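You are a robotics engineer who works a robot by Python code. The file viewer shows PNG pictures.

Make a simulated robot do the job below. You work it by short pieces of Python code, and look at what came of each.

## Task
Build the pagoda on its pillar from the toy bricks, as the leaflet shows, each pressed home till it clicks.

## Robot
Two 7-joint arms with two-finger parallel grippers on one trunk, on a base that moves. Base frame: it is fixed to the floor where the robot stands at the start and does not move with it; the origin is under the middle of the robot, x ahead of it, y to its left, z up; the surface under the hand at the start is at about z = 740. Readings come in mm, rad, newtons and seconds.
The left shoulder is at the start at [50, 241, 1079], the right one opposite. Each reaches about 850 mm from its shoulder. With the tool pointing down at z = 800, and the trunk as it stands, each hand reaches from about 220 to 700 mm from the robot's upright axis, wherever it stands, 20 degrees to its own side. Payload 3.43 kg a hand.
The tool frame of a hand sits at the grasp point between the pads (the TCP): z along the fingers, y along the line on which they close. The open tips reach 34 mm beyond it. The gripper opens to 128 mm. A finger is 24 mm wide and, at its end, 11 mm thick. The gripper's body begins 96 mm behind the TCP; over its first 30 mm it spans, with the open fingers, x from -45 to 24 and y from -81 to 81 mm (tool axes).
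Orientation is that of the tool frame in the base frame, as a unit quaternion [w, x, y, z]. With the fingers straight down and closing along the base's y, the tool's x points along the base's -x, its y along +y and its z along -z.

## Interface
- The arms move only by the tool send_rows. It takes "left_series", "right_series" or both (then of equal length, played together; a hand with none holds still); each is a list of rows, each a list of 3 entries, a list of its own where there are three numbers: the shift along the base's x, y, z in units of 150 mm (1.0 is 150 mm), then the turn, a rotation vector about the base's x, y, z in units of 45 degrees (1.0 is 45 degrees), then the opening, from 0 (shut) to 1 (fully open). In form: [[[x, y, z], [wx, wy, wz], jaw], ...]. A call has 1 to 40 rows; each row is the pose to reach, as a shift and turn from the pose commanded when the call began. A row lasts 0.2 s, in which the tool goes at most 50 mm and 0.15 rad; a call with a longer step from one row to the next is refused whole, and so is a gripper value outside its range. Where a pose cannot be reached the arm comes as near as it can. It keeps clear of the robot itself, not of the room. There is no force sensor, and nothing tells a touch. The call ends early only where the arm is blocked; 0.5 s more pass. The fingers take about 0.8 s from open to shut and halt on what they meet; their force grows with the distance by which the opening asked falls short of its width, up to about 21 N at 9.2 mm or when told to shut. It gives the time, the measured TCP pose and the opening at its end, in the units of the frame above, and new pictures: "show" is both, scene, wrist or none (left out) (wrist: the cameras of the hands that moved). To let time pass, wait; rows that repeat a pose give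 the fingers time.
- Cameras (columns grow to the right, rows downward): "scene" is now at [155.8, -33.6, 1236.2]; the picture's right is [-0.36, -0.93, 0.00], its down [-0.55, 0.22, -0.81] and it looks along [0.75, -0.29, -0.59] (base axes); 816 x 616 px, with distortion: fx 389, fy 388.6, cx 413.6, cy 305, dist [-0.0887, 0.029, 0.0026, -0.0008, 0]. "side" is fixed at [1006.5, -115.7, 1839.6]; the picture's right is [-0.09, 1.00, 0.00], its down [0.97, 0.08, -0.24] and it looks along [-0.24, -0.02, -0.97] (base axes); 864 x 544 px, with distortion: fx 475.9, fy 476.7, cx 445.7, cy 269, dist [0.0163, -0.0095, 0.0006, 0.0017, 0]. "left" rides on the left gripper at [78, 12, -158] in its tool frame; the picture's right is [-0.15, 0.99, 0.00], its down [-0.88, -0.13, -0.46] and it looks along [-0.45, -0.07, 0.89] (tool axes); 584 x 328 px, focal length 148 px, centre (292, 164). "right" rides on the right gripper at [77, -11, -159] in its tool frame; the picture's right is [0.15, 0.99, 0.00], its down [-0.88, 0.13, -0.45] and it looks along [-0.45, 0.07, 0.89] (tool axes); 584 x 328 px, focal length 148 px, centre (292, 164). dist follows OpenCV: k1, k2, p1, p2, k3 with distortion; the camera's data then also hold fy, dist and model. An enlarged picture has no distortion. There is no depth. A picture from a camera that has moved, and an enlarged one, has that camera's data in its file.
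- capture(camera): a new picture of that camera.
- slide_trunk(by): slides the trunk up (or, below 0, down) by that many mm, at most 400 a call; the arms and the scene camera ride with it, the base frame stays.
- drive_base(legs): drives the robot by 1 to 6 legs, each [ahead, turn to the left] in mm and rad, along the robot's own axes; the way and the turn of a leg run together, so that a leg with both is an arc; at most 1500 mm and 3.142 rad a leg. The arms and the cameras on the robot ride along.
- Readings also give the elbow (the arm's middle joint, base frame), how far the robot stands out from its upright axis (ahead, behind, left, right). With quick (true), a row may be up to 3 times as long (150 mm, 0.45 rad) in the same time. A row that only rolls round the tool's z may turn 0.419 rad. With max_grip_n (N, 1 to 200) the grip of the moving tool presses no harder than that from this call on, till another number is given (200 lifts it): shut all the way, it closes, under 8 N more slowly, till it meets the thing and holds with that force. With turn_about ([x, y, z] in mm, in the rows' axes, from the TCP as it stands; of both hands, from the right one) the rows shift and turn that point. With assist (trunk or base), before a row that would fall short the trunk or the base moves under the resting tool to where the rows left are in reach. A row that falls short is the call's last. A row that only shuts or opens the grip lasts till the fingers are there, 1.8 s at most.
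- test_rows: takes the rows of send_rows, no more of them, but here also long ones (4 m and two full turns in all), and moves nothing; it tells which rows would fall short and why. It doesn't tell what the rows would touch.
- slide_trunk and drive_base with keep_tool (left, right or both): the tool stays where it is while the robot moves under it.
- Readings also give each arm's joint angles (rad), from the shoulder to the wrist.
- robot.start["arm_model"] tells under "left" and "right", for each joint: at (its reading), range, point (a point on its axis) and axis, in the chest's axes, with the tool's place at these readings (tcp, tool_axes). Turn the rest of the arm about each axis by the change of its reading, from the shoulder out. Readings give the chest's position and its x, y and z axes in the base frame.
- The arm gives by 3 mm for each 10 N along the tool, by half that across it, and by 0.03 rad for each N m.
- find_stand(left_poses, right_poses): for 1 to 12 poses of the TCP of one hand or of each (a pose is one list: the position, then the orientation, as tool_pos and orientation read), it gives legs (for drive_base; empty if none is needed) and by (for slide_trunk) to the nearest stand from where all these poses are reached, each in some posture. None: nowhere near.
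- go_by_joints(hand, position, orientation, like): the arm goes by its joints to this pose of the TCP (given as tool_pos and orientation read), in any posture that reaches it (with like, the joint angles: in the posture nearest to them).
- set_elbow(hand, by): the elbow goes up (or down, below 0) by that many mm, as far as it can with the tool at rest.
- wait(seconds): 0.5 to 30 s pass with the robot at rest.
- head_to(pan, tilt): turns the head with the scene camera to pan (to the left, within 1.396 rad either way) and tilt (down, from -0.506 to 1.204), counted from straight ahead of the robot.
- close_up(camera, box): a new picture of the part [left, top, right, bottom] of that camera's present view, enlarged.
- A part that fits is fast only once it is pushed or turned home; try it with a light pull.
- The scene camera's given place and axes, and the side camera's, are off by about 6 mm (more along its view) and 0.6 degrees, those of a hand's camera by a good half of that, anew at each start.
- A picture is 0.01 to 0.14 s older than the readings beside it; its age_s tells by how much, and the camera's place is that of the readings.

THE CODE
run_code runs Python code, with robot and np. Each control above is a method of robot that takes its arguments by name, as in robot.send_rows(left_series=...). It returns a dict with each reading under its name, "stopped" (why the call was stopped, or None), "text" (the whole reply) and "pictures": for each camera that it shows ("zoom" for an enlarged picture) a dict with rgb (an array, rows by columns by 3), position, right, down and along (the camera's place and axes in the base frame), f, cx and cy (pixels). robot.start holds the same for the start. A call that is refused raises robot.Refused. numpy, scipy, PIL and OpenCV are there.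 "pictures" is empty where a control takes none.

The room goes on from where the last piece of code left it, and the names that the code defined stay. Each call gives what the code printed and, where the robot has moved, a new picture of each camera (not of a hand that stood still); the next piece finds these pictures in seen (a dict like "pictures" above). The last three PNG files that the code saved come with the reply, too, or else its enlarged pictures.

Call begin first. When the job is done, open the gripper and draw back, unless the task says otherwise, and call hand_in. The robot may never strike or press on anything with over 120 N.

Request:
begin()

```text
The code runs in /workdir/runs/start0.
clock: 0.0
left_tool_pos: [429.3, 100.1, 1042.7]
left_orientation: [0.0, -0.001, 1.0, 0.0]
left_width: 127.9
left_joint angles: [1.848, 0.447, -1.295, 1.616, -1.285, 1.943, -1.881]
left_elbow: [326.9, 357.5, 1165.0]
right_tool_pos: [384.0, -273.4, 1033.9]
right_orientation: [0.001, 0.0, 1.0, 0.0]
right_width: 128.0
right_joint angles: [-0.384, 2.32, 0.696, 1.909, -0.869, 1.501, -2.424]
right_elbow: [149.6, -456.9, 1279.8]
trunk travel left (down, up): [-250.0, 151.0]
robot x, y, heading: [2.7, 1.4, 0.0]
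stands out: [474.0, 280.0, 425.0, 534.0]
chest position: [-0.3, -0.4, 1079.5]
chest axes: [[1.0, 0.0, 0.0], [0.0, 1.0, 0.0], [0.0, 0.0, 1.0]]
head pan, tilt: [-0.374, 0.63]
at 0 s; pictures: scene, right, left, side
```

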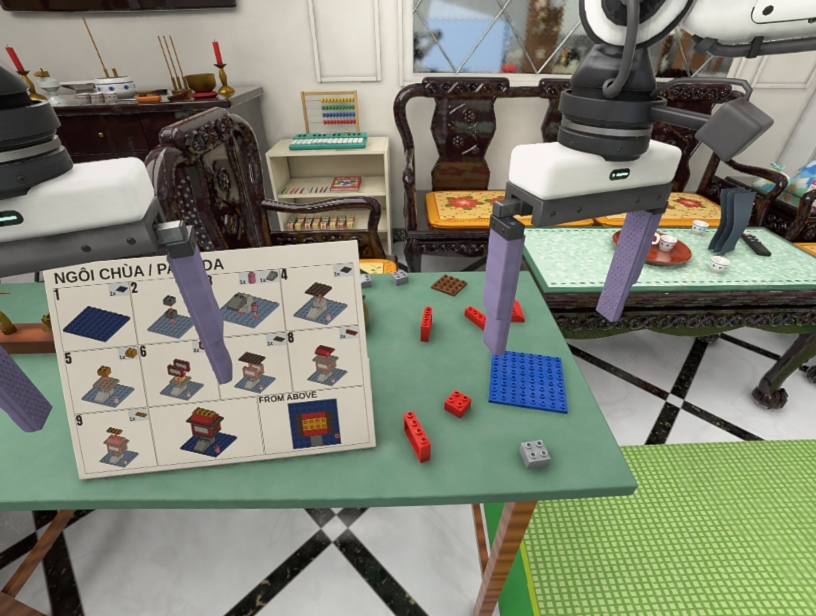

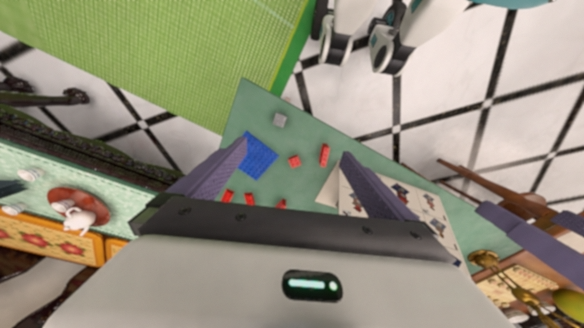

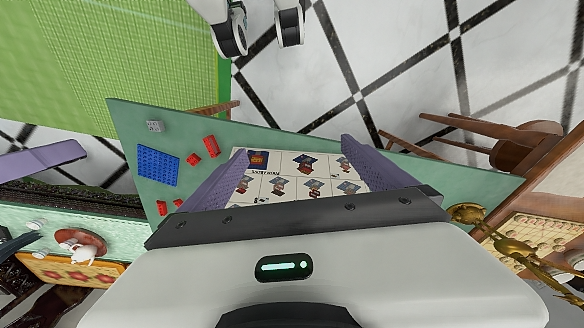

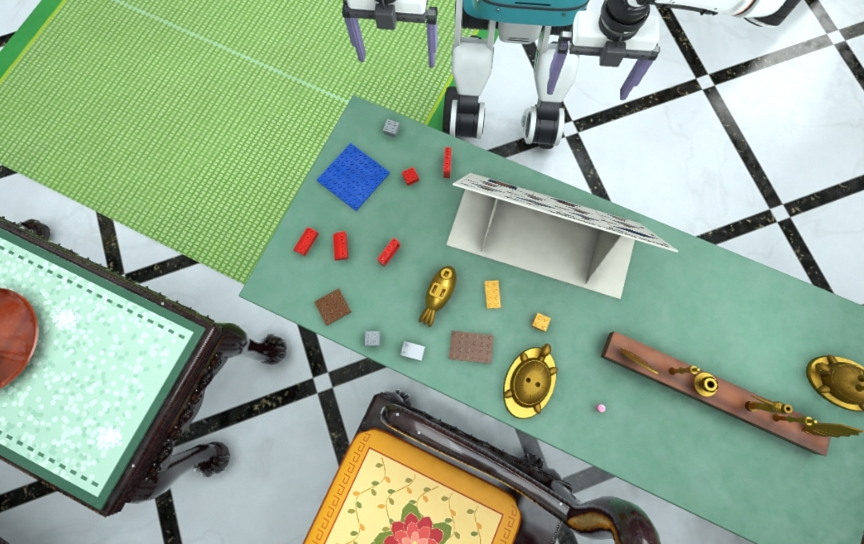

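```python
import time, json
from PIL import Image
print(robot.start.keys())
print(robot.start['text'][:3000] if 'text' in robot.start else '')
print(robot.start['arm_model'])
def save(p,name):
    Image.fromarray(np.asarray(p['rgb']).astype(np.uint8)).save(name)
def zoom(cam,box,name=None):
    r=robot.close_up(camera=cam,box=box)
    p=r['pictures']['zoom']
    if name: save(p,name)
    return p
p=zoom('scene',[40,230,390,490],'z1.png'); print(p['rgb'].shape, {k:v for k,v in p.items() if k!='rgb'})
p=zoom('side',[270,90,510,290],'z2.png')
p=zoom('side',[290,250,640,440],'z3.png')
```

```text
dict_keys(['stopped', 'text', 'clock', 'left_tool_pos', 'left_orientation', 'left_width', 'left_joint angles', 'left_elbow', 'right_tool_pos', 'right_orientation', 'right_width', 'right_joint angles', 'right_elbow', 'trunk travel left (down, up)', 'robot x, y, heading', 'stands out', 'chest position', 'chest axes', 'head pan, tilt', 'pictures', 'arm_model'])
clock: 0.0
left_tool_pos: [429.3, 100.1, 1042.7]
left_orientation: [0.0, -0.001, 1.0, 0.0]
left_width: 127.9
left_joint angles: [1.848, 0.447, -1.295, 1.616, -1.285, 1.943, -1.881]
left_elbow: [326.9, 357.5, 1165.0]
right_tool_pos: [384.0, -273.4, 1033.9]
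right_orientation: [0.001, 0.0, 1.0, 0.0]
right_width: 128.0
right_joint angles: [-0.384, 2.32, 0.696, 1.909, -0.869, 1.501, -2.424]
right_elbow: [149.6, -456.9, 1279.8]
trunk travel left (down, up): [-250.0, 151.0]
robot x, y, heading: [2.7, 1.4, 0.0]
stands out: [474.0, 280.0, 425.0, 534.0]
chest position: [-0.3, -0.4, 1079.5]
chest axes: [[1.0, 0.0, 0.0], [0.0, 1.0, 0.0], [0.0, 0.0, 1.0]]
head pan, tilt: [-0.374, 0.63]
{'left': {'at': [1.8483, 0.44768, -1.29486, 1.6167, -1.28386, 1.94325, -1.88181], 'range': [[-1.15192, 2.96706], [-0.40143, 2.56563], [-2.56563, 2.56563], [0.03491, 2.51327], [-2.86234, 2.86234], [-2.00713, 2.00713], [-3.00197, 3.00197]], 'point': [[50.0, 176.7, 0.0], [50.0, 241.1, 0.0], [130.6, 281.4, 23.0], [325.3, 358.0, 84.1], [370.3, 280.8, 124.4], [428.6, 99.9, 198.7], [428.7, 99.9, 143.7]], 'axis': [[0.0, -1.0, 0.0], [-0.274, 0.0, 0.9617], [-0.867, -0.4329, -0.247], [0.3771, -0.2455, -0.8931], [-0.2858, 0.8863, -0.3643], [0.9517, 0.307, 0.0005], [-0.0006, 0.0002, 1.0]], 'slides': [False, False, False, False, False, False, False], 'tcp': [428.8, 99.9, -37.3], 'tool_axes': [[-1.0, -0.0011, -0.0006], [-0.0011, 1.0, -0.0002], [0.0006, -0.0002, -1.0]]}, 'right': {'at': [-0.38485, 2.31972, 0.69691, 1.90869, -0.86917, 1.50063, -2.42426], 'range': [[-1.15192, 2.96706], [-0.40143, 2.56563], [-2.56563, 2.56563], [0.03491, 2.51327], [-2.86234, 2.86234], [-2.00713, 2.00713], [-3.00197, 3.00197]], 'point': [[50.0, -176.8, 0.0], [50.0, -241.2, 0.0], [73.8, -309.3, 58.7], [147.0, -459.5, 198.6], [229.9, -407.5, 204.8], [383.4, -273.9, 190.6], [383.4, -273.9, 135.6]], 'axis': [[0.0, -1.0, 0.0], [-0.9269, 0.0, 0.3753], [0.2555, -0.7325, 0.631], [-0.3841, 0.522, 0.7615], [0.7524, 0.6551, -0.0696], [-0.6567, 0.7542, -0.0007], [0.0009, -0.0002, -1.0]], 'slides': [False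, False, False, False, False, False, False], 'tcp': [383.6, -273.9, -45.4], 'tool_axes': [[-1.0, 0.0009, -0.0009], [0.0009, 1.0, -0.0002], [0.0009, -0.0002, -1.0]]}}
(612, 816, 3) {'position': array([ 155.8,  -33.6, 1236.2]), 'right': array([-0.365, -0.931,  0.   ]), 'down': array([-0.5488,  0.2152, -0.8078]), 'along': array([ 0.7521, -0.2948, -0.5895]), 'f': 848.2, 'cx': 867.5, 'cy': 180.7, 'age_s': 0.04}
at 0 s; pictures: z1.png, z2.png, z3.png
```

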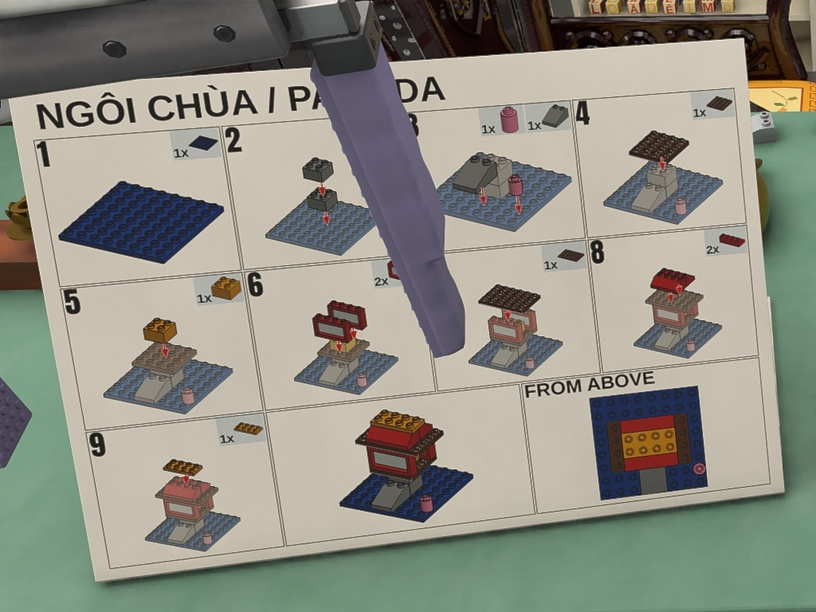

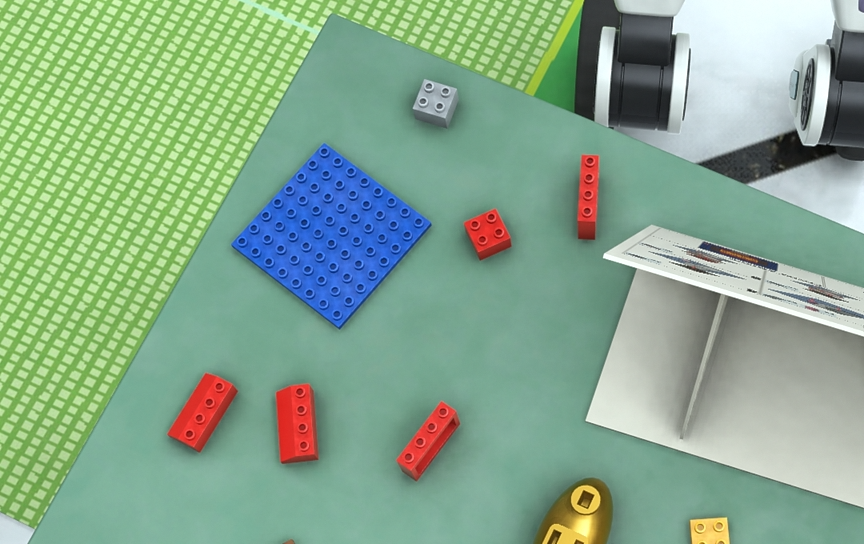

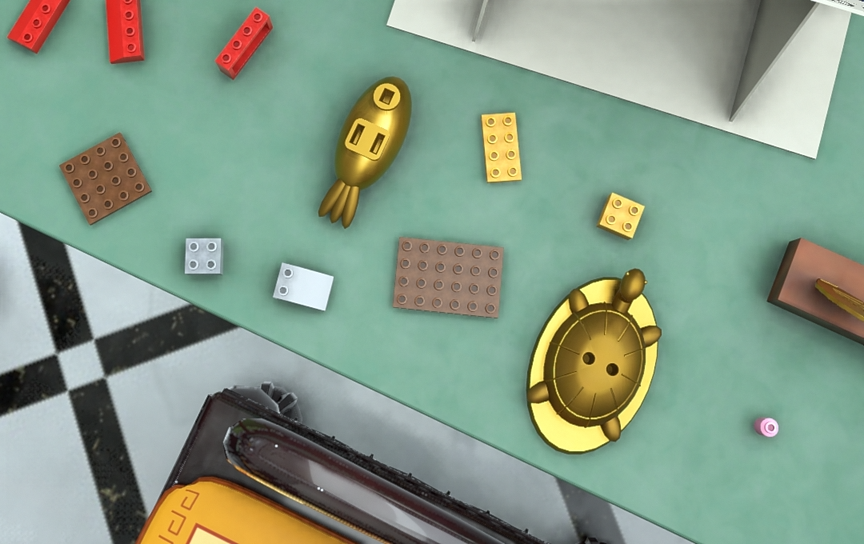

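```python
import cv2
from scipy.spatial.transform import Rotation as Rot
ST=dict(robot.start)
def upd(r):
    for k,v in r.items():
        if k not in('pictures','text'): ST[k]=v
    return r
def q2R(q): return Rot.from_quat([q[1],q[2],q[3],q[0]])
def R2q(R):
    x,y,z,w=R.as_quat(); return [w,x,y,z]
def ray(p,u,v):
    fx=p['f']; fy=p.get('fy',fx)
    if p.get('dist') is not None:
        K=np.array([[fx,0,p['cx']],[0,fy,p['cy']],[0,0,1.]])
        x,y=cv2.undistortPoints(np.array([[[u,v]]],float),K,np.array(p['dist'],float))[0,0]
    else: x,y=(u-p['cx'])/fx,(v-p['cy'])/fy
    d=np.array(p['along'])+x*np.array(p['right'])+y*np.array(p['down'])
    return np.array(p['position'],float),d/np.linalg.norm(d)
def onz(p,u,v,z):
    o,d=ray(p,u,v); return o+d*(z-o[2])/d[2]
def proj(p,X):
    X=np.atleast_2d(X)-np.array(p['position'])
    c=np.stack([X@np.array(p['right']),X@np.array(p['down']),X@np.array(p['along'])],1)
    fx=p['f']; fy=p.get('fy',fx)
    if p.get('dist') is not None:
        K=np.array([[fx,0,p['cx']],[0,fy,p['cy']],[0,0,1.]])
        return cv2.projectPoints(c,np.zeros(3),np.zeros(3),K,np.array(p['dist'],float))[0][:,0]
    return np.stack([p['cx']+fx*c[:,0]/c[:,2],p['cy']+fy*c[:,1]/c[:,2]],1)
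P0=robot.start['pictures']
print({k:v for k,v in P0['side'].items() if k!='rgb'})
s=P0['side']
for n,(u,v) in dict(plateN=(351,143),plateE=(389,173),plateS=(357,209),plateW=(317,179),g1=(391,128),r22=(410,176),win1=(447,162),sl1=(306,241),sl2=(340,246),win2=(389,252),br44=(333,307),g2=(372,339),gs=(412,350),br46=(471,347),y24=(492,294),y22=(541,322),pink=(601,408),c1=(353,96),c2=(240,296),e1=(863,303),e2=(762,543),turtle=(530,380),crane=(705,385),fish=(440,290),lb1=(447,245),lb2=(621,297),lb3=(632,243)).items():
    print(n,onz(s,u,v,745).round())
r=upd(robot.send_rows(left_series=[[[-0.3*i/8,1.4*i/8,0.6*i/8],[0,0,0],1] for i in range(1,9)]))
print(r['text'])
p=zoom('scene',[40,230,390,490],'z1.png')
```

```text
{'position': array([1006.5, -115.7, 1839.6]), 'right': array([-0.085 ,  0.9964,  0.    ]), 'down': array([ 0.9682,  0.0826, -0.2359]), 'along': array([-0.2351, -0.0201, -0.9718]), 'f': 475.9, 'cx': 445.7, 'cy': 269.0, 'fy': 476.7, 'dist': array([ 0.0163, -0.0095,  0.0006,  0.0017,  0.    ]), 'model': 'radial', 'age_s': 0.097}
plateN [ 436. -405.  745.]
plateE [ 509. -300.  745.]
plateS [ 610. -367.  745.]
plateW [ 540. -476.  745.]
g1 [ 386. -309.  745.]
r22 [ 513. -247.  745.]
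win1 [ 467. -159.  745.]
sl1 [ 701. -479.  745.]
sl2 [ 707. -395.  745.]
win2 [ 712. -277.  745.]
br44 [ 854. -391.  745.]
g2 [ 920. -292.  745.]
gs [ 937. -199.  745.]
br46 [918. -66. 745.]
y24 [792. -26. 745.]
y22 [848.  91. 745.]
pink [1026.  229.  745.]
c1 [ 303. -417.  745.]
c2 [ 847. -611.  745.]
e1 [740. 825. 745.]
e2 [1264.  559.  745.]
turtle [980.  71. 745.]
crane [956. 457. 745.]
fish [ 793. -147.  745.]
lb1 [ 683. -140.  745.]
lb2 [774. 273. 745.]
lb3 [640. 300. 745.]
clock: 2.1
left_tool_pos: [383.5, 309.4, 1133.0]
left_orientation: [0.001, 0.0, 1.0, -0.002]
left_width: 127.9
left_joint angles: [2.539, 0.932, -1.92, 1.639, -0.969, 1.972, -2.409]
left_elbow: [172.4, 480.4, 1238.4]
right_tool_pos: [384.1, -273.4, 1033.9]
right_orientation: [0.0, 0.0, 1.0, 0.0]
right_width: 128.0
right_joint angles: [-0.384, 2.32, 0.698, 1.908, -0.869, 1.501, -2.424]
right_elbow: [149.6, -456.9, 1279.8]
left joints allow a turn about the tool's z of: [0.524, -5.585]
trunk travel left (down, up): [-250.0, 151.0]
robot x, y, heading: [2.7, 1.4, 0.0]
stands out: [432.0, 280.0, 548.0, 534.0]
chest position: [-0.2, -0.4, 1079.0]
chest axes: [[1.0, 0.0, -0.0002], [0.0, 1.0, 0.0001], [0.0002, -0.0001, 1.0]]
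head pan, tilt: [-0.374, 0.63]
at 2 s; pictures: scene, left, side, z1.png
```

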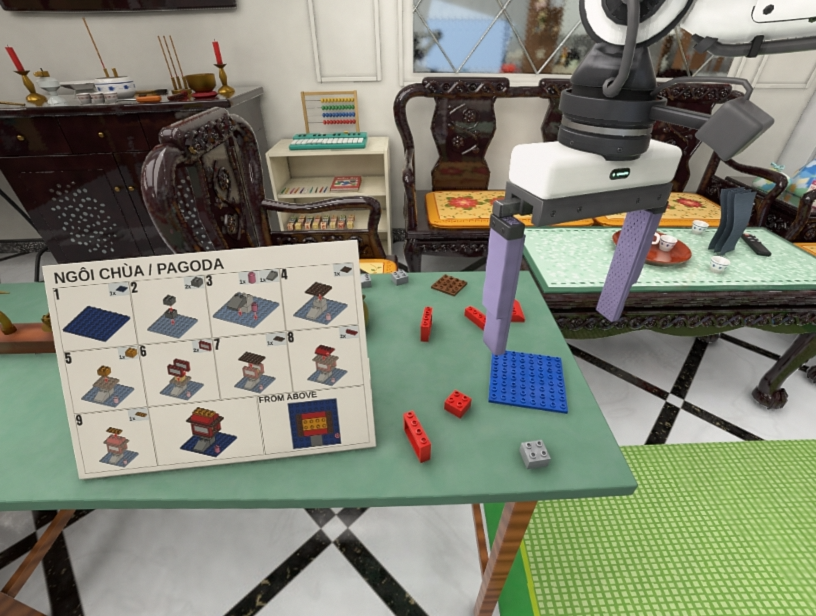

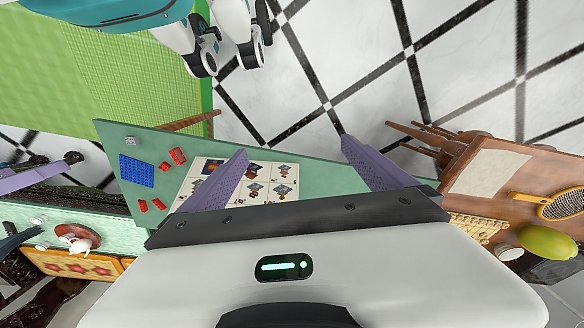

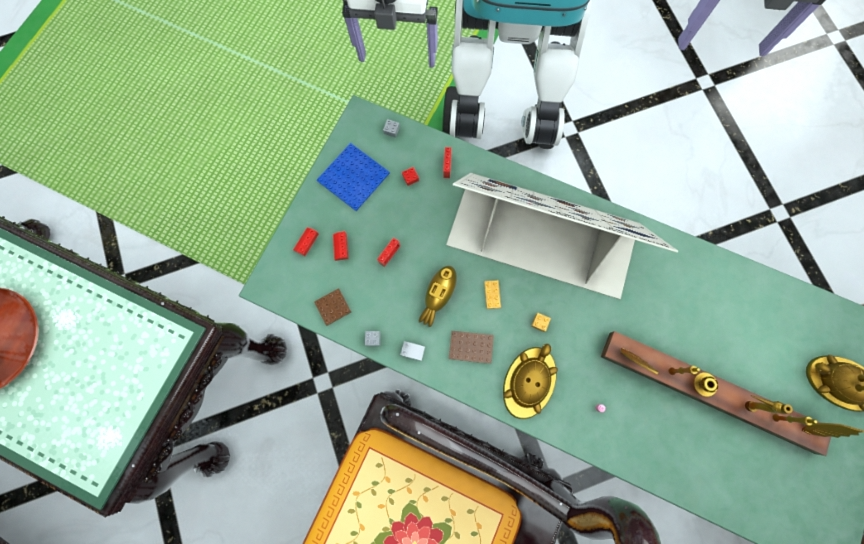

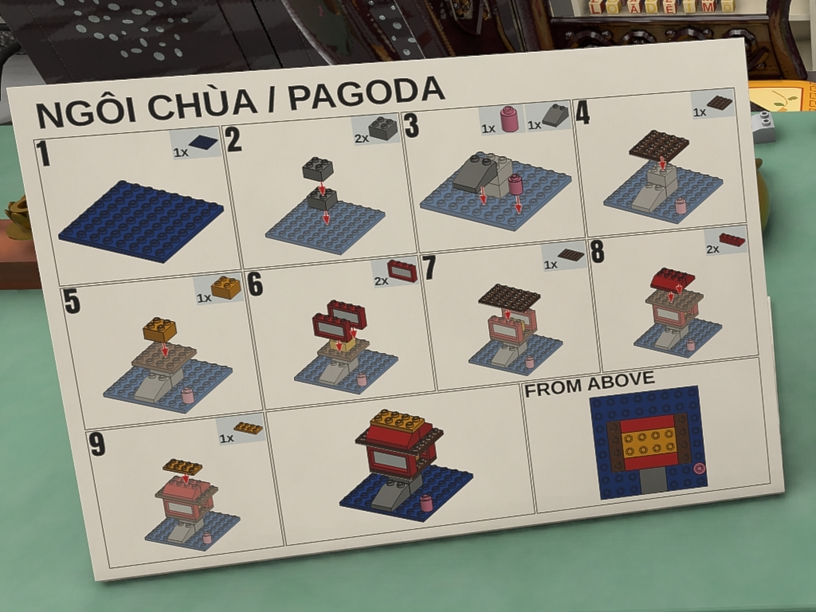

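```python
p=zoom('scene',[130,270,282,350],'z1.png')
p=zoom('scene',[255,260,375,345],'z2.png')
p=zoom('scene',[255,385,375,460],'z3.png')
```

```text
at 2 s; pictures: z1.png, z2.png, z3.png
```

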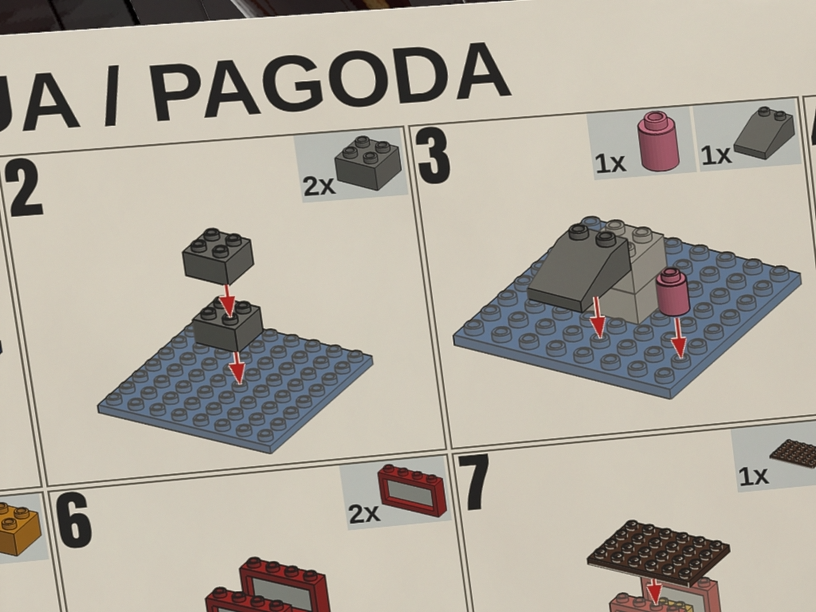

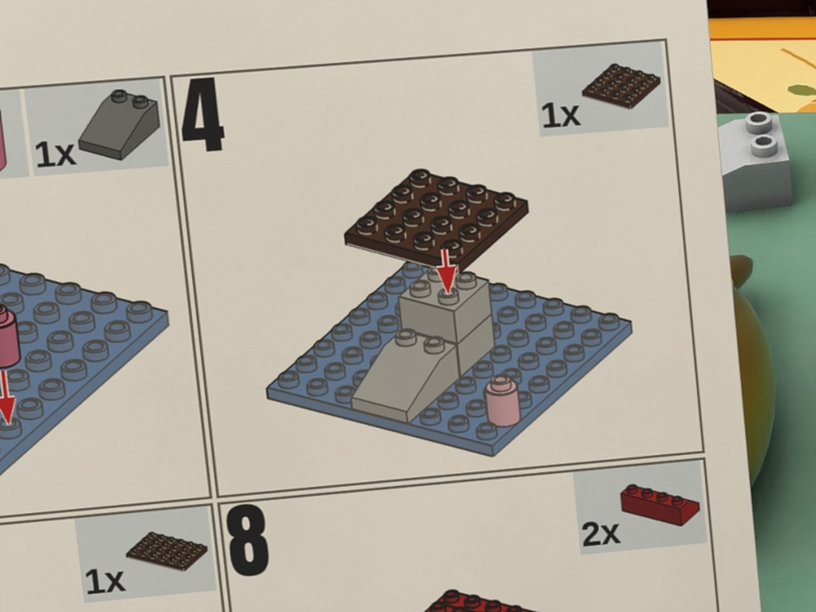

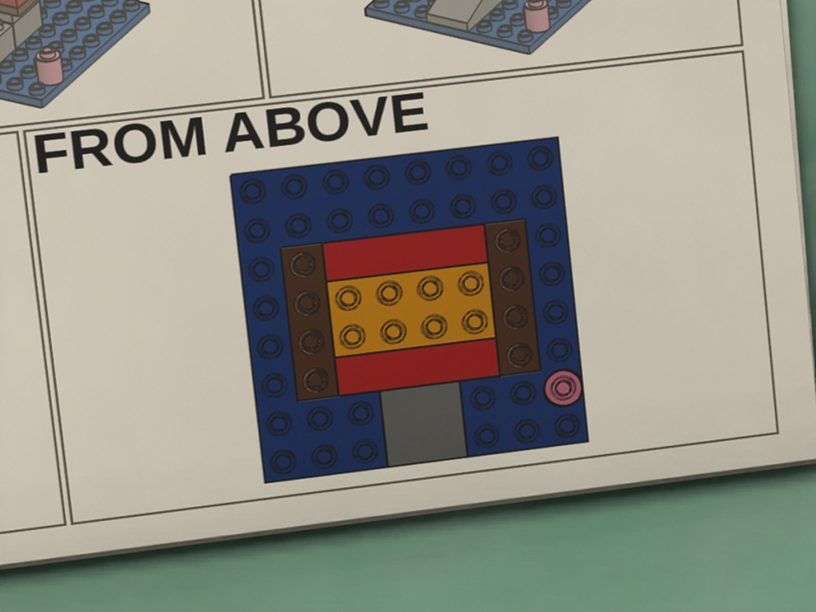

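```python
p=zoom('scene',[60,335,220,415],'z1.png')
p=zoom('scene',[215,325,370,400],'z2.png')
p=zoom('scene',[75,395,265,475],'z3.png')
```

```text
at 2 s; pictures: z1.png, z2.png, z3.png
```

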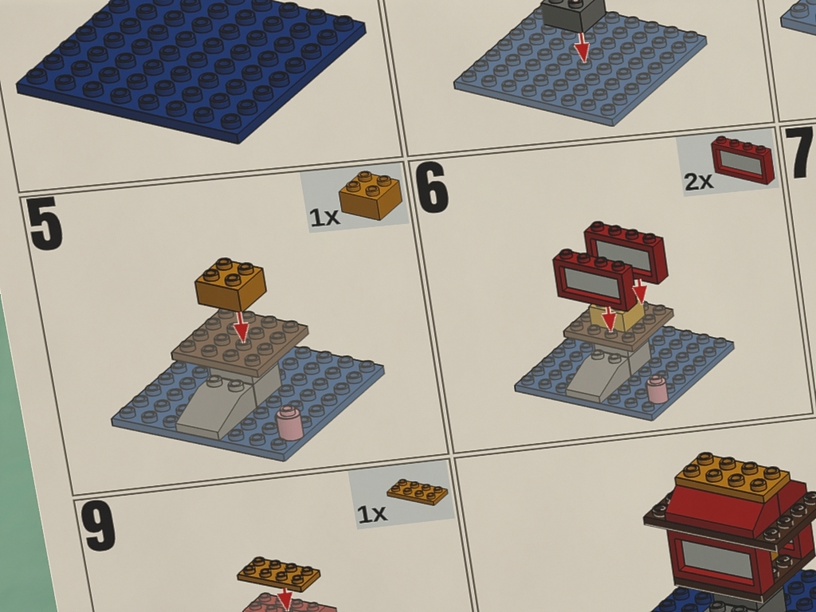

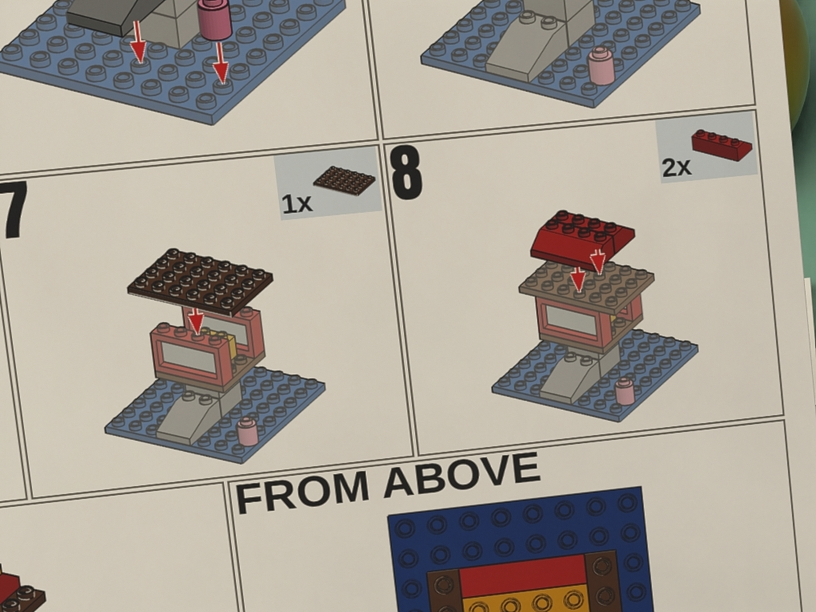

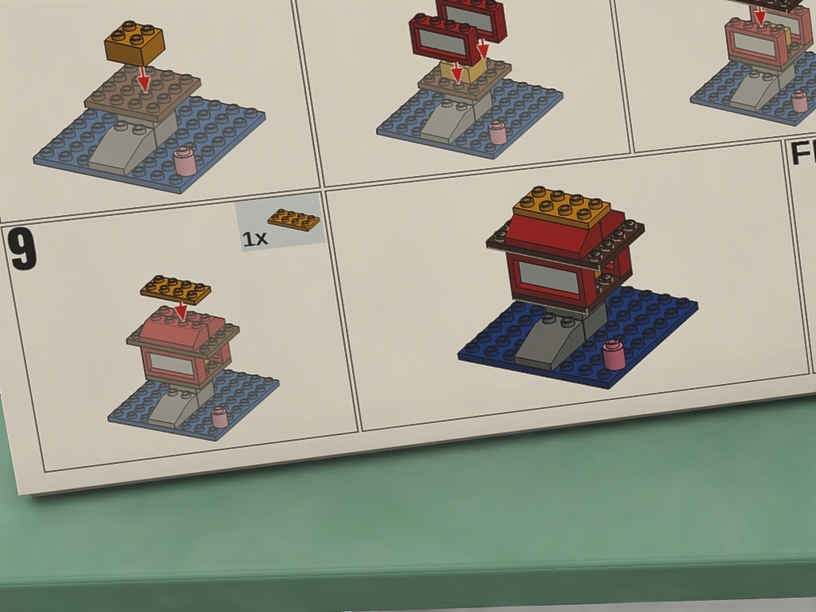

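```python
r=upd(robot.head_to(pan=-1.2,tilt=0.9)); save(r['pictures']['scene'],'z1.png'); PA=r['pictures']['scene']
r=upd(robot.head_to(pan=0.9,tilt=0.8)); save(r['pictures']['scene'],'z2.png'); PB=r['pictures']['scene']
r=upd(robot.head_to(pan=-0.3,tilt=1.2)); PC=r['pictures']['scene']
for P in (PA,PB,PC): print({k:v for k,v in P.items() if k!='rgb'})
for n,(u,v,z) in dict(w1=(466,112,100),w2=(543,125,100),w1f=(466,138,100),w2f=(543,148,100),t=(520,25,850)).items(): print(n,onz(s,u,v,z).round())
```

```text
{'position': array([  98.7,  -73.8, 1212.5]), 'right': array([-0.932 , -0.3625,  0.    ]), 'down': array([-0.2839,  0.7299, -0.6218]), 'along': array([ 0.2254, -0.5795, -0.7832]), 'f': 389.0, 'cx': 413.6, 'cy': 305.0, 'fy': 388.6, 'dist': array([-0.0887,  0.029 ,  0.0026, -0.0008,  0.    ]), 'model': 'radial', 'age_s': 0.027}
{'position': array([ 122.6,   66.5, 1220.9]), 'right': array([ 0.7837, -0.6212,  0.    ]), 'down': array([-0.4449, -0.5613, -0.6978]), 'along': array([ 0.4335,  0.5469, -0.7163]), 'f': 389.0, 'cx': 413.6, 'cy': 305.0, 'fy': 388.6, 'dist': array([-0.0887,  0.029 ,  0.0026, -0.0008,  0.    ]), 'model': 'radial', 'age_s': 0.029}
{'position': array([ 125.5,  -17.1, 1191.8]), 'right': array([-0.2949, -0.9555,  0.    ]), 'down': array([-0.8905,  0.2748, -0.3627]), 'along': array([ 0.3466, -0.1069, -0.9319]), 'f': 389.0, 'cx': 413.6, 'cy': 305.0, 'fy': 388.6, 'dist': array([-0.0887,  0.029 ,  0.0026, -0.0008,  0.    ]), 'model': 'radial', 'age_s': 0.031}
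w1 [ -77. -125.  100.]
w2 [-45. 190. 100.]
w1f [  39. -117.  100.]
w2f [ 57. 193. 100.]
t [144.  -8. 850.]
at 8 s; pictures: scene, side, z1.png, z2.png
```

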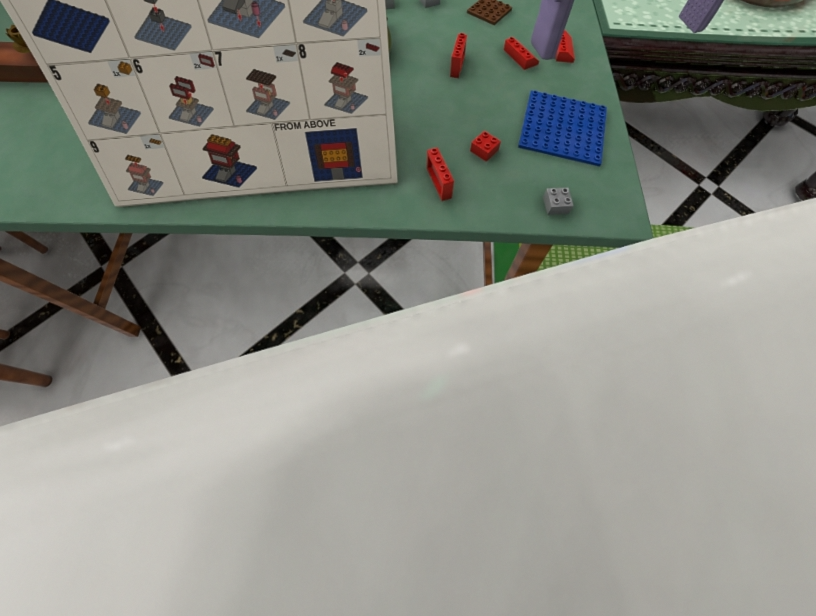

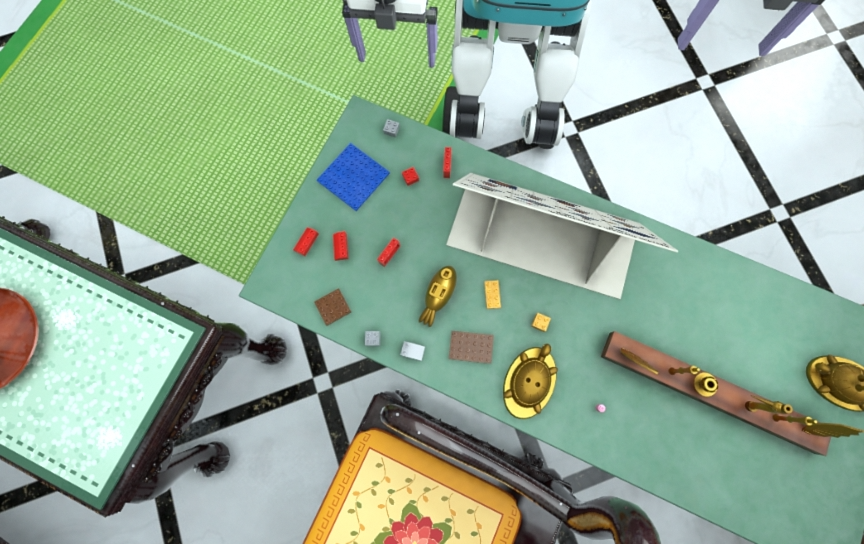

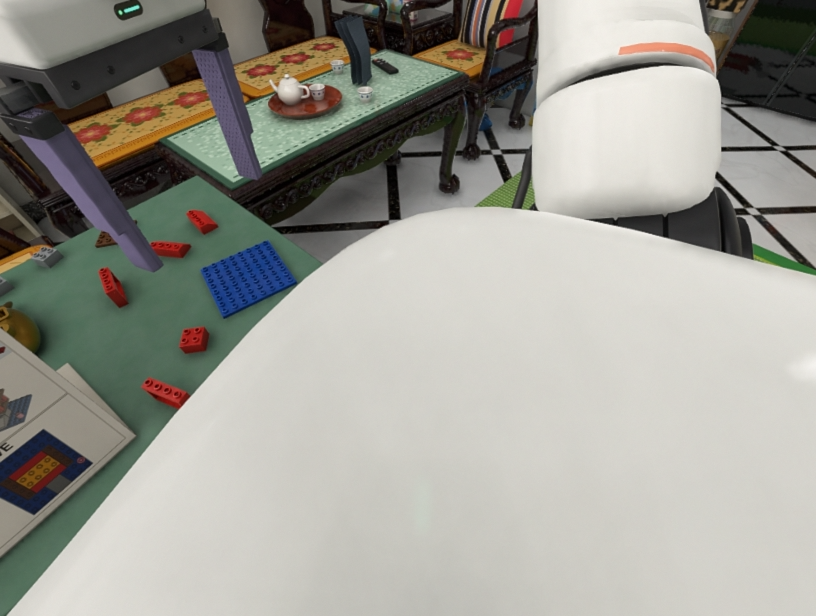

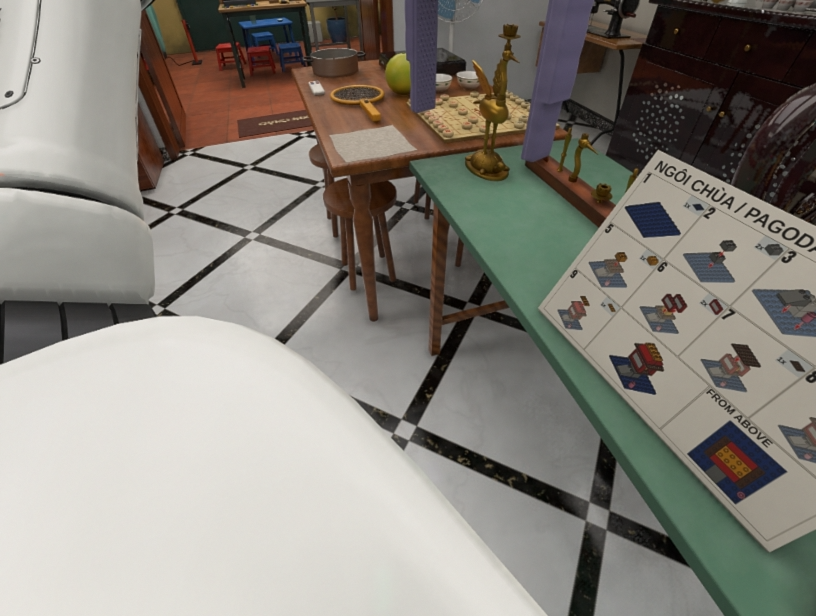

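```python
r=upd(robot.head_to(pan=-0.374,tilt=0.63))
pl=zoom('left',[0,0,320,180],'z1.png'); ps=zoom('side',[400,0,660,164],'z2.png')
pr=zoom('right',[200,0,520,180],'z3.png')
for P in (pl,ps,pr): print(P['rgb'].shape,{k:v for k,v in P.items() if k!='rgb'})
down=[0,0,1,0]
for n,X in dict(g2=[920,-292,790],pink=[1026,229,790],plate=[523,-387,790]).items():
    for h in ('left','right'):
        try:
            r=robot.find_stand(**{h+'_poses':[X+down]}); print(n,h,r['text'])
        except Exception as e: print(e)
```

```text
(328, 584, 3) {'position': array([ 305.4,  321.7, 1289.6]), 'right': array([0.1449, 0.9895, 0.0012]), 'down': array([ 0.8801, -0.1295,  0.4568]), 'along': array([ 0.4521, -0.0651, -0.8895]), 'f': 270.0, 'cx': 532.1, 'cy': 298.8, 'age_s': 0.04}
(544, 864, 3) {'position': array([1006.5, -115.7, 1839.6]), 'right': array([-0.085 ,  0.9964,  0.    ]), 'down': array([ 0.9682,  0.0826, -0.2359]), 'along': array([-0.2351, -0.0201, -0.9718]), 'f': 1584.8, 'cx': 153.4, 'cy': 891.7, 'age_s': 0.069}
(328, 584, 3) {'position': array([ 305.4, -285.3, 1191.7]), 'right': array([-1.455e-01,  9.893e-01, -1.000e-04]), 'down': array([0.88  , 0.1295, 0.4569]), 'along': array([ 0.452 ,  0.0664, -0.8895]), 'f': 270.0, 'cx': 168.1, 'cy': 298.8, 'age_s': 0.032}
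g2 left legs: [[0.0, -1.03], [874.6, 0.0], [0.0, 1.03]]
by: 0.0
g2 right legs: [[225.0, 0.0], [0.0, 1.047]]
by: 0.0
pink left legs: [[0.0, 0.644], [375.0, 0.0], [0.0, -1.691]]
by: 0.0
pink right legs: [[0.0, 0.876], [585.8, 0.0], [0.0, -0.353]]
by: 0.0
plate left legs: [[0.0, -1.25], [237.2, 0.0], [0.0, 0.726]]
by: 0.0
plate right legs: [[75.0, 0.0]]
by: 0.0
at 9 s; pictures: scene, side, z1.png, z2.png, z3.png
```

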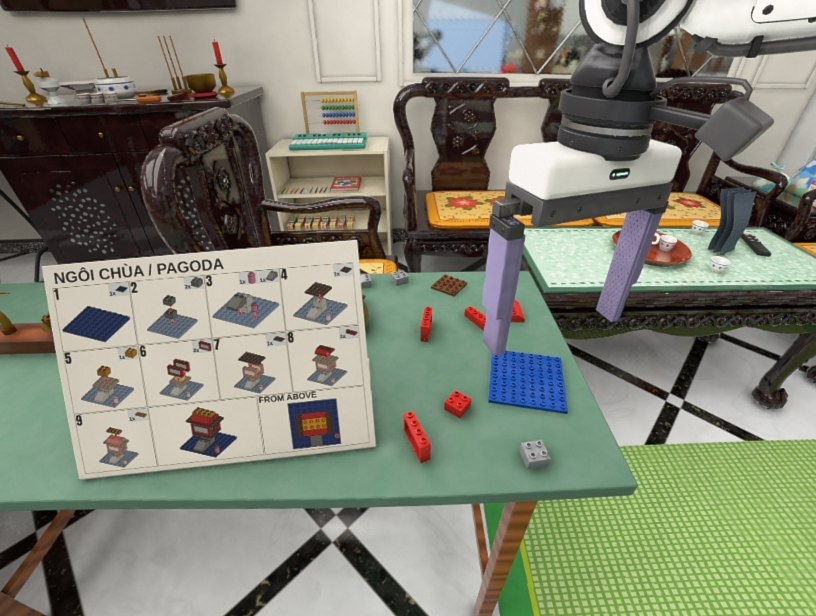

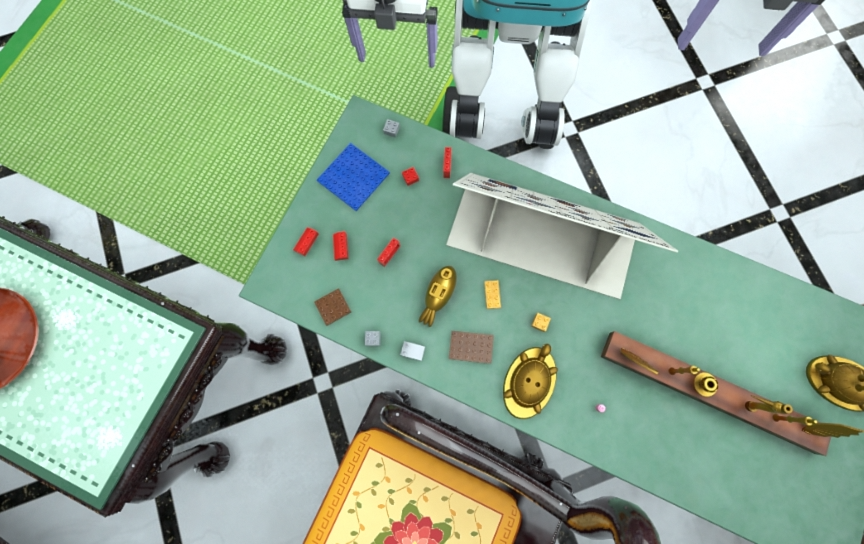

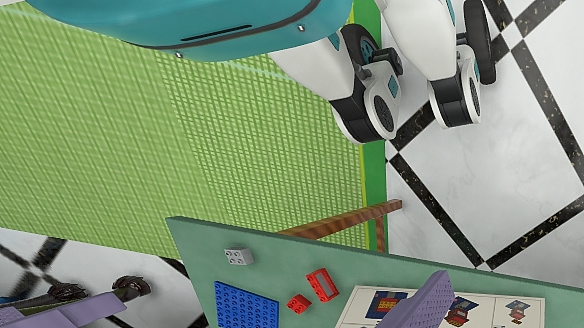

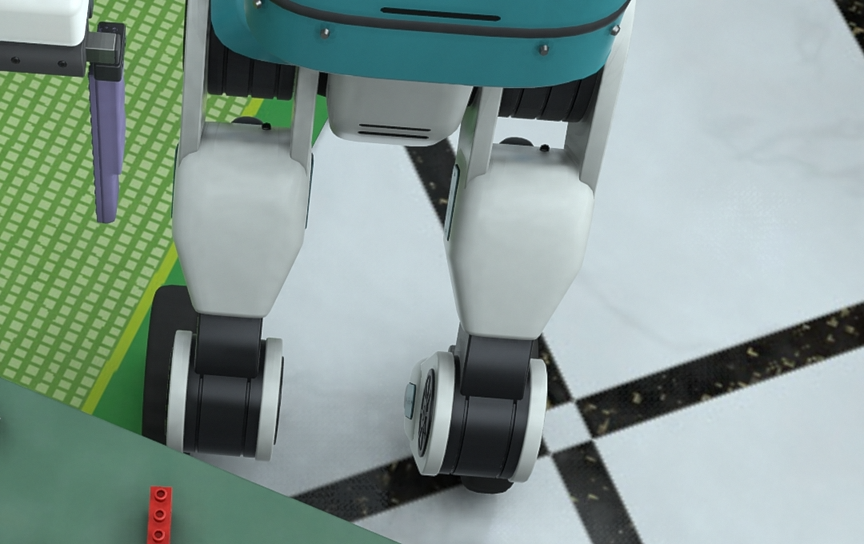

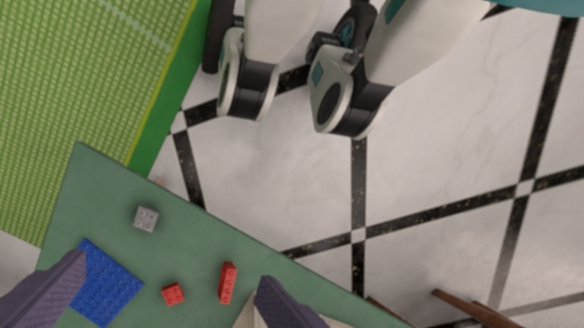

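```python
def tri(obs):
    A=np.zeros((3,3));b=np.zeros(3)
    rs=[ray(*o) for o in obs]
    for o,d in rs:
        M=np.eye(3)-np.outer(d,d);A+=M;b+=M@o
    X=np.linalg.solve(A,b)
    return X,[round(float(np.linalg.norm(np.cross(X-o,d))),1) for o,d in rs]
np.set_printoptions(suppress=True,precision=2,linewidth=160)
print('Lknee',tri([(ps,487,478),(pl,460,127),(pr,348,137)]))
print('Rknee',tri([(ps,220,455),(pl,372,143),(pr,243,120)]))
print('screw',tri([(ps,326,34),(pl,178,55)]),tri([(ps,544,48),(pl,302,29)]))
print('leg foot',onz(pl,400,204,0),'left leg foot',onz(PB,435,353,0))
sc=P0['scene']
print('leaflet TR',tri([(sc,358,240),(s,453,184)]),'TL',tri([(sc,43,266),(s,678,251)]))
print('leaflet BR',onz(sc,375,446,740),'BL',onz(sc,80,477,740))
print('corner',tri([(sc,637,487),(s,353,96),(pl,166,219)]))
print('plate',tri([(sc,567,410),(s,351,143)]),tri([(sc,488,402),(s,389,173)]))
print('crane', tri([(PB,510,25),(s,863,380)]))
print('leg top',onz(sc,517,505,600),onz(sc,487,600,100), tri([(sc,517,505),(pl,290,235)]))
for z in (0,):
    print('mat',[onz(s,u,v,0) for u,v in [(245,281),(0,190),(490,40),(445,120)]])
print('coffee',[onz(s,u,v,450) for u,v in [(210,325),(0,222),(110,510)]])
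print('chair',[onz(s,u,v,z) for u,v,z in [(375,400,450),(385,412,680),(600,515,680)]])
```

```text
Lknee (array([198.3 , 145.41, 408.82]), [12.3, 8.1, 9.6])
Rknee (array([ 196.98, -118.55,  400.33]), [6.5, 4.1, 5.6])
screw (array([139.08, -65.92, 885.11]), [1.1, 1.1]) (array([140.26,  88.73, 888.1 ]), [1.0, 1.0])
leg foot [ 394.03 -296.73    0.  ] left leg foot [764.09 740.88   0.  ]
leaflet TR (array([ 634.08, -136.13,  994.26]), [2.7, 2.7]) TL (array([734.88, 280.04, 993.78]), [8.1, 8.1])
leaflet BR [ 485.2  -102.42  740.  ] BL [580.8  300.94 740.  ]
corner (array([ 297.14, -420.  ,  732.09]), [4.8, 2.0, 5.9])
plate (array([ 433.59, -406.17,  740.43]), [0.1, 0.1]) (array([ 502.75, -302.02,  730.58]), [0.3, 0.3])
crane (array([ 904.36,  642.88, 1035.56]), [70.6, 70.6])
leg top [ 383.37 -306.51  600.  ] [ 383.28 -319.    100.  ] (array([ 381.28, -302.88,  611.24]), [2.0, 2.0])
mat [array([ 677.17, -939.89,    0.  ]), array([  383.16, -2019.22,     0.  ]), array([-507.46,  -46.31,    0.  ]), array([ -94.03, -213.04,    0.  ])]
coffee [array([ 895.69, -815.56,  450.  ]), array([  638.36, -1521.39,   450.  ]), array([1403.15, -981.24,  450.  ])]
chair [array([1064.39, -310.67,  450.  ]), array([1079.55, -251.9 ,  680.  ]), array([1254.63,  247.9 ,  680.  ])]
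at 9 s; pictures: none, as the robot has not moved
```

```python
TO=np.array([300.,-419.]); TH=np.radians(-19.4); Td=np.array([np.cos(TH),np.sin(TH)]); Ta=np.array([-np.sin(TH),np.cos(TH)])
def T2B(d,a): return TO+d*Td+a*Ta
def B2T(p): q=np.array(p[:2])-TO; return np.array([q@Td,q@Ta])
def wrap(a): return (a+np.pi)%(2*np.pi)-np.pi
def pose(h): return np.array(ST[h+'_tool_pos'],float), q2R(ST[h+'_orientation'])
def Rdown(yaw_deg,lean=0):
    # yaw 0: tool x -> -base x ; lean: fingers point forward (along yaw) by lean deg
    return Rot.from_euler('z',yaw_deg,degrees=True)*Rot.from_euler('y',-lean,degrees=True)*q2R([0,0,1,0])
JAW={'left':1.0,'right':1.0}
def mkrows(dp,rv,jaw,step=35.,astep=0.12,hold=0,ease=True):
    n=max(1,int(np.ceil(max(np.linalg.norm(dp)/step,np.linalg.norm(rv)/astep))))
    if ease and n>=2:
        w=np.array([0.5]+[1.]*(n-1)+[0.5]); f=np.cumsum(w)/w.sum()
    else: f=np.arange(1,n+1)/n
    rows=[[list(map(float,dp*t/150)),list(map(float,rv*t/(np.pi/4))),float(jaw)] for t in f]
    return rows+[rows[-1]]*hold
def brief(h):
    p,R=pose(h); M=R.as_matrix()
    return f"{h} p={p} yaw={np.degrees(np.arctan2(-M[1,0],-M[0,0])):.2f} zaxis={np.degrees(M[:2,2])} w={ST[h+'_width']} elbow={ST[h+'_elbow']} chestz={ST['chest position'][2]} stop={ST['stopped']}"
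def rel(h,dp=(0,0,0),rv=(0,0,0),jaw=None,step=35.,astep=0.12,hold=0,quiet=False,**kw):
    if jaw is not None: JAW[h]=jaw
    rows=mkrows(np.array(dp,float),np.array(rv,float),JAW[h],step,astep,hold)
    r=upd(robot.send_rows(**{h+'_series':rows},**kw))
    if not quiet or r['stopped']: print(brief(h))
    return r
def test(h,pos,R):
    p,R0=pose(h)
    rows=mkrows(np.array(pos,float)-p,(R*R0.inv()).as_rotvec(),JAW[h])
    return robot.test_rows(**{h+'_series':rows})
def goto(h,pos=None,R=None,**kw):
    p,R0=pose(h)
    dp=np.zeros(3) if pos is None else np.array(pos,float)-p
    rv=np.zeros(3) if R is None else (R*R0.inv()).as_rotvec()
    return rel(h,dp,rv,**kw)
def drive(legs,**kw):
    r=upd(robot.drive_base(legs=[[float(a),float(b)] for a,b in legs],**kw))
    x=ST['robot x, y, heading']; print('base',x,'table coords',B2T(x),'hd rel',np.degrees(x[2]-TH).round(1),r['stopped'],ST['clock'])
    return r
def legs_to(xy,hd,back=False):
    x,y,t=ST['robot x, y, heading']; v=np.array(xy)-[x,y]; L=np.linalg.norm(v); a=np.arctan2(v[1],v[0])
    if back: a+=np.pi; L=-L
    return [[0,wrap(a-t)],[L,0],[0,wrap(hd-a)]]
L=legs_to(T2B(-270,260),TH); print(L)
r=drive(L); print(r['text'])
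print(test('right',[520,-386,860],Rdown(-35))['text'])
```

```text
[[0, np.float64(-0.5852285417370622)], [np.float64(154.74323916782052), 0], [0, np.float64(0.24663466685016244)]]
base [125.4, -81.2, -0.325] table coords [-276.89  260.63] hd rel 0.8 None 13.3
clock: 13.3
left_tool_pos: [586.5, 89.7, 1131.5]
left_orientation: [0.001, 0.163, 0.987, 0.0]
left_width: 127.9
left_joint angles: [2.536, 0.93, -1.916, 1.637, -0.972, 1.974, -2.409]
left_elbow: [440.1, 318.5, 1238.9]
right_tool_pos: [399.9, -464.7, 1033.5]
right_orientation: [0.001, 0.164, 0.986, 0.0]
right_width: 128.0
right_joint angles: [-0.386, 2.32, 0.696, 1.908, -0.869, 1.501, -2.426]
right_elbow: [117.2, -562.9, 1279.6]
trunk travel left (down, up): [-250.0, 151.0]
robot x, y, heading: [125.4, -81.2, -0.325]
stands out: [432.0, 280.0, 548.0, 534.0]
chest position: [125.1, -81.8, 1077.7]
chest axes: [[0.9471, -0.321, 0.0001], [0.321, 0.9471, -0.0002], [0.0, 0.0002, 1.0]]
head pan, tilt: [-0.374, 0.63]
every row is in reach
at 13 s; pictures: scene, right, left, side
```

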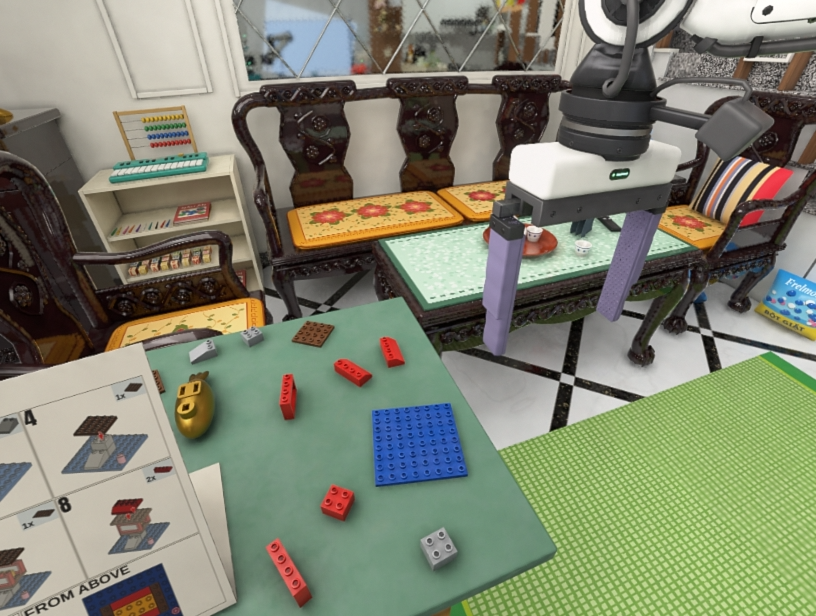

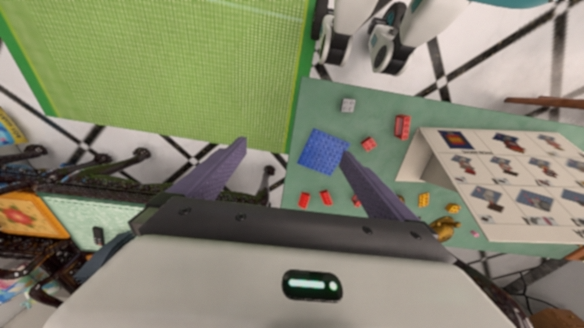

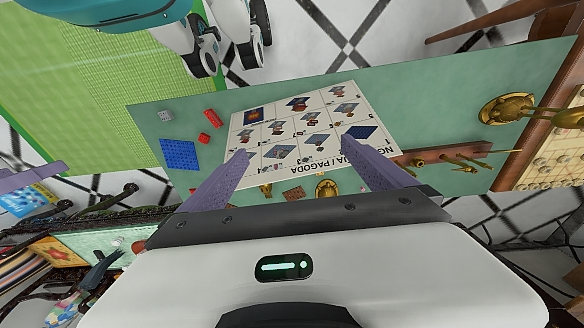

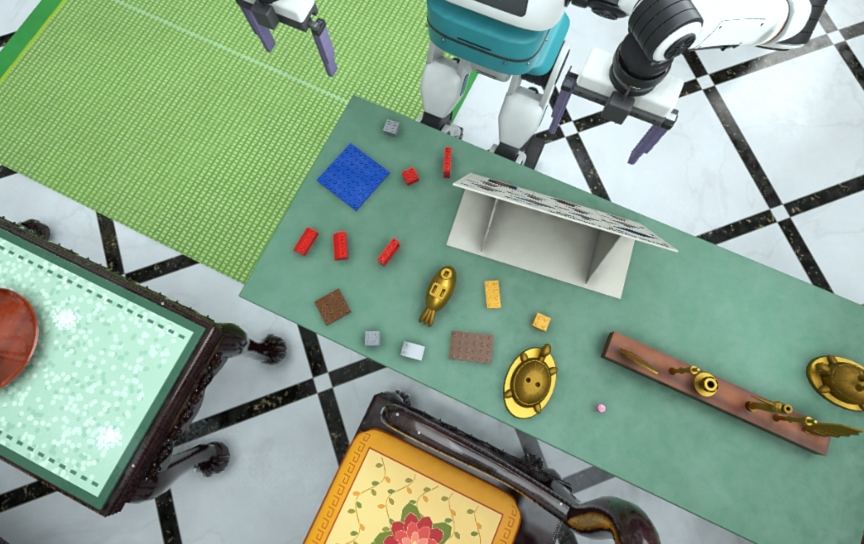

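```python
H1=zoom('scene',[350,385,486,490],'z1.png')
H2=zoom('scene',[250,330,420,450],'z2.png')
r=goto('right',[535,-396,850],Rdown(-35))
p=zoom('right',[182,80,402,204],'z3.png')
print({k:v for k,v in p.items() if k!='rgb'})
```

```text
right p=[ 526.2 -399.7  859.2] yaw=-34.30 zaxis=[0.14 0.08] w=128.0 elbow=[281.9, -552.9, 1176.0] chestz=1079.3 stop=None
{'position': array([ 456. , -364.4, 1017. ]), 'right': array([0.44, 0.9 , 0.  ]), 'down': array([ 0.8 , -0.39,  0.46]), 'along': array([ 0.41, -0.2 , -0.89]), 'f': 391.9, 'cx': 292.0, 'cy': 222.2, 'age_s': 0.035}
at 15 s; pictures: scene, right, side, z1.png, z2.png, z3.png
```

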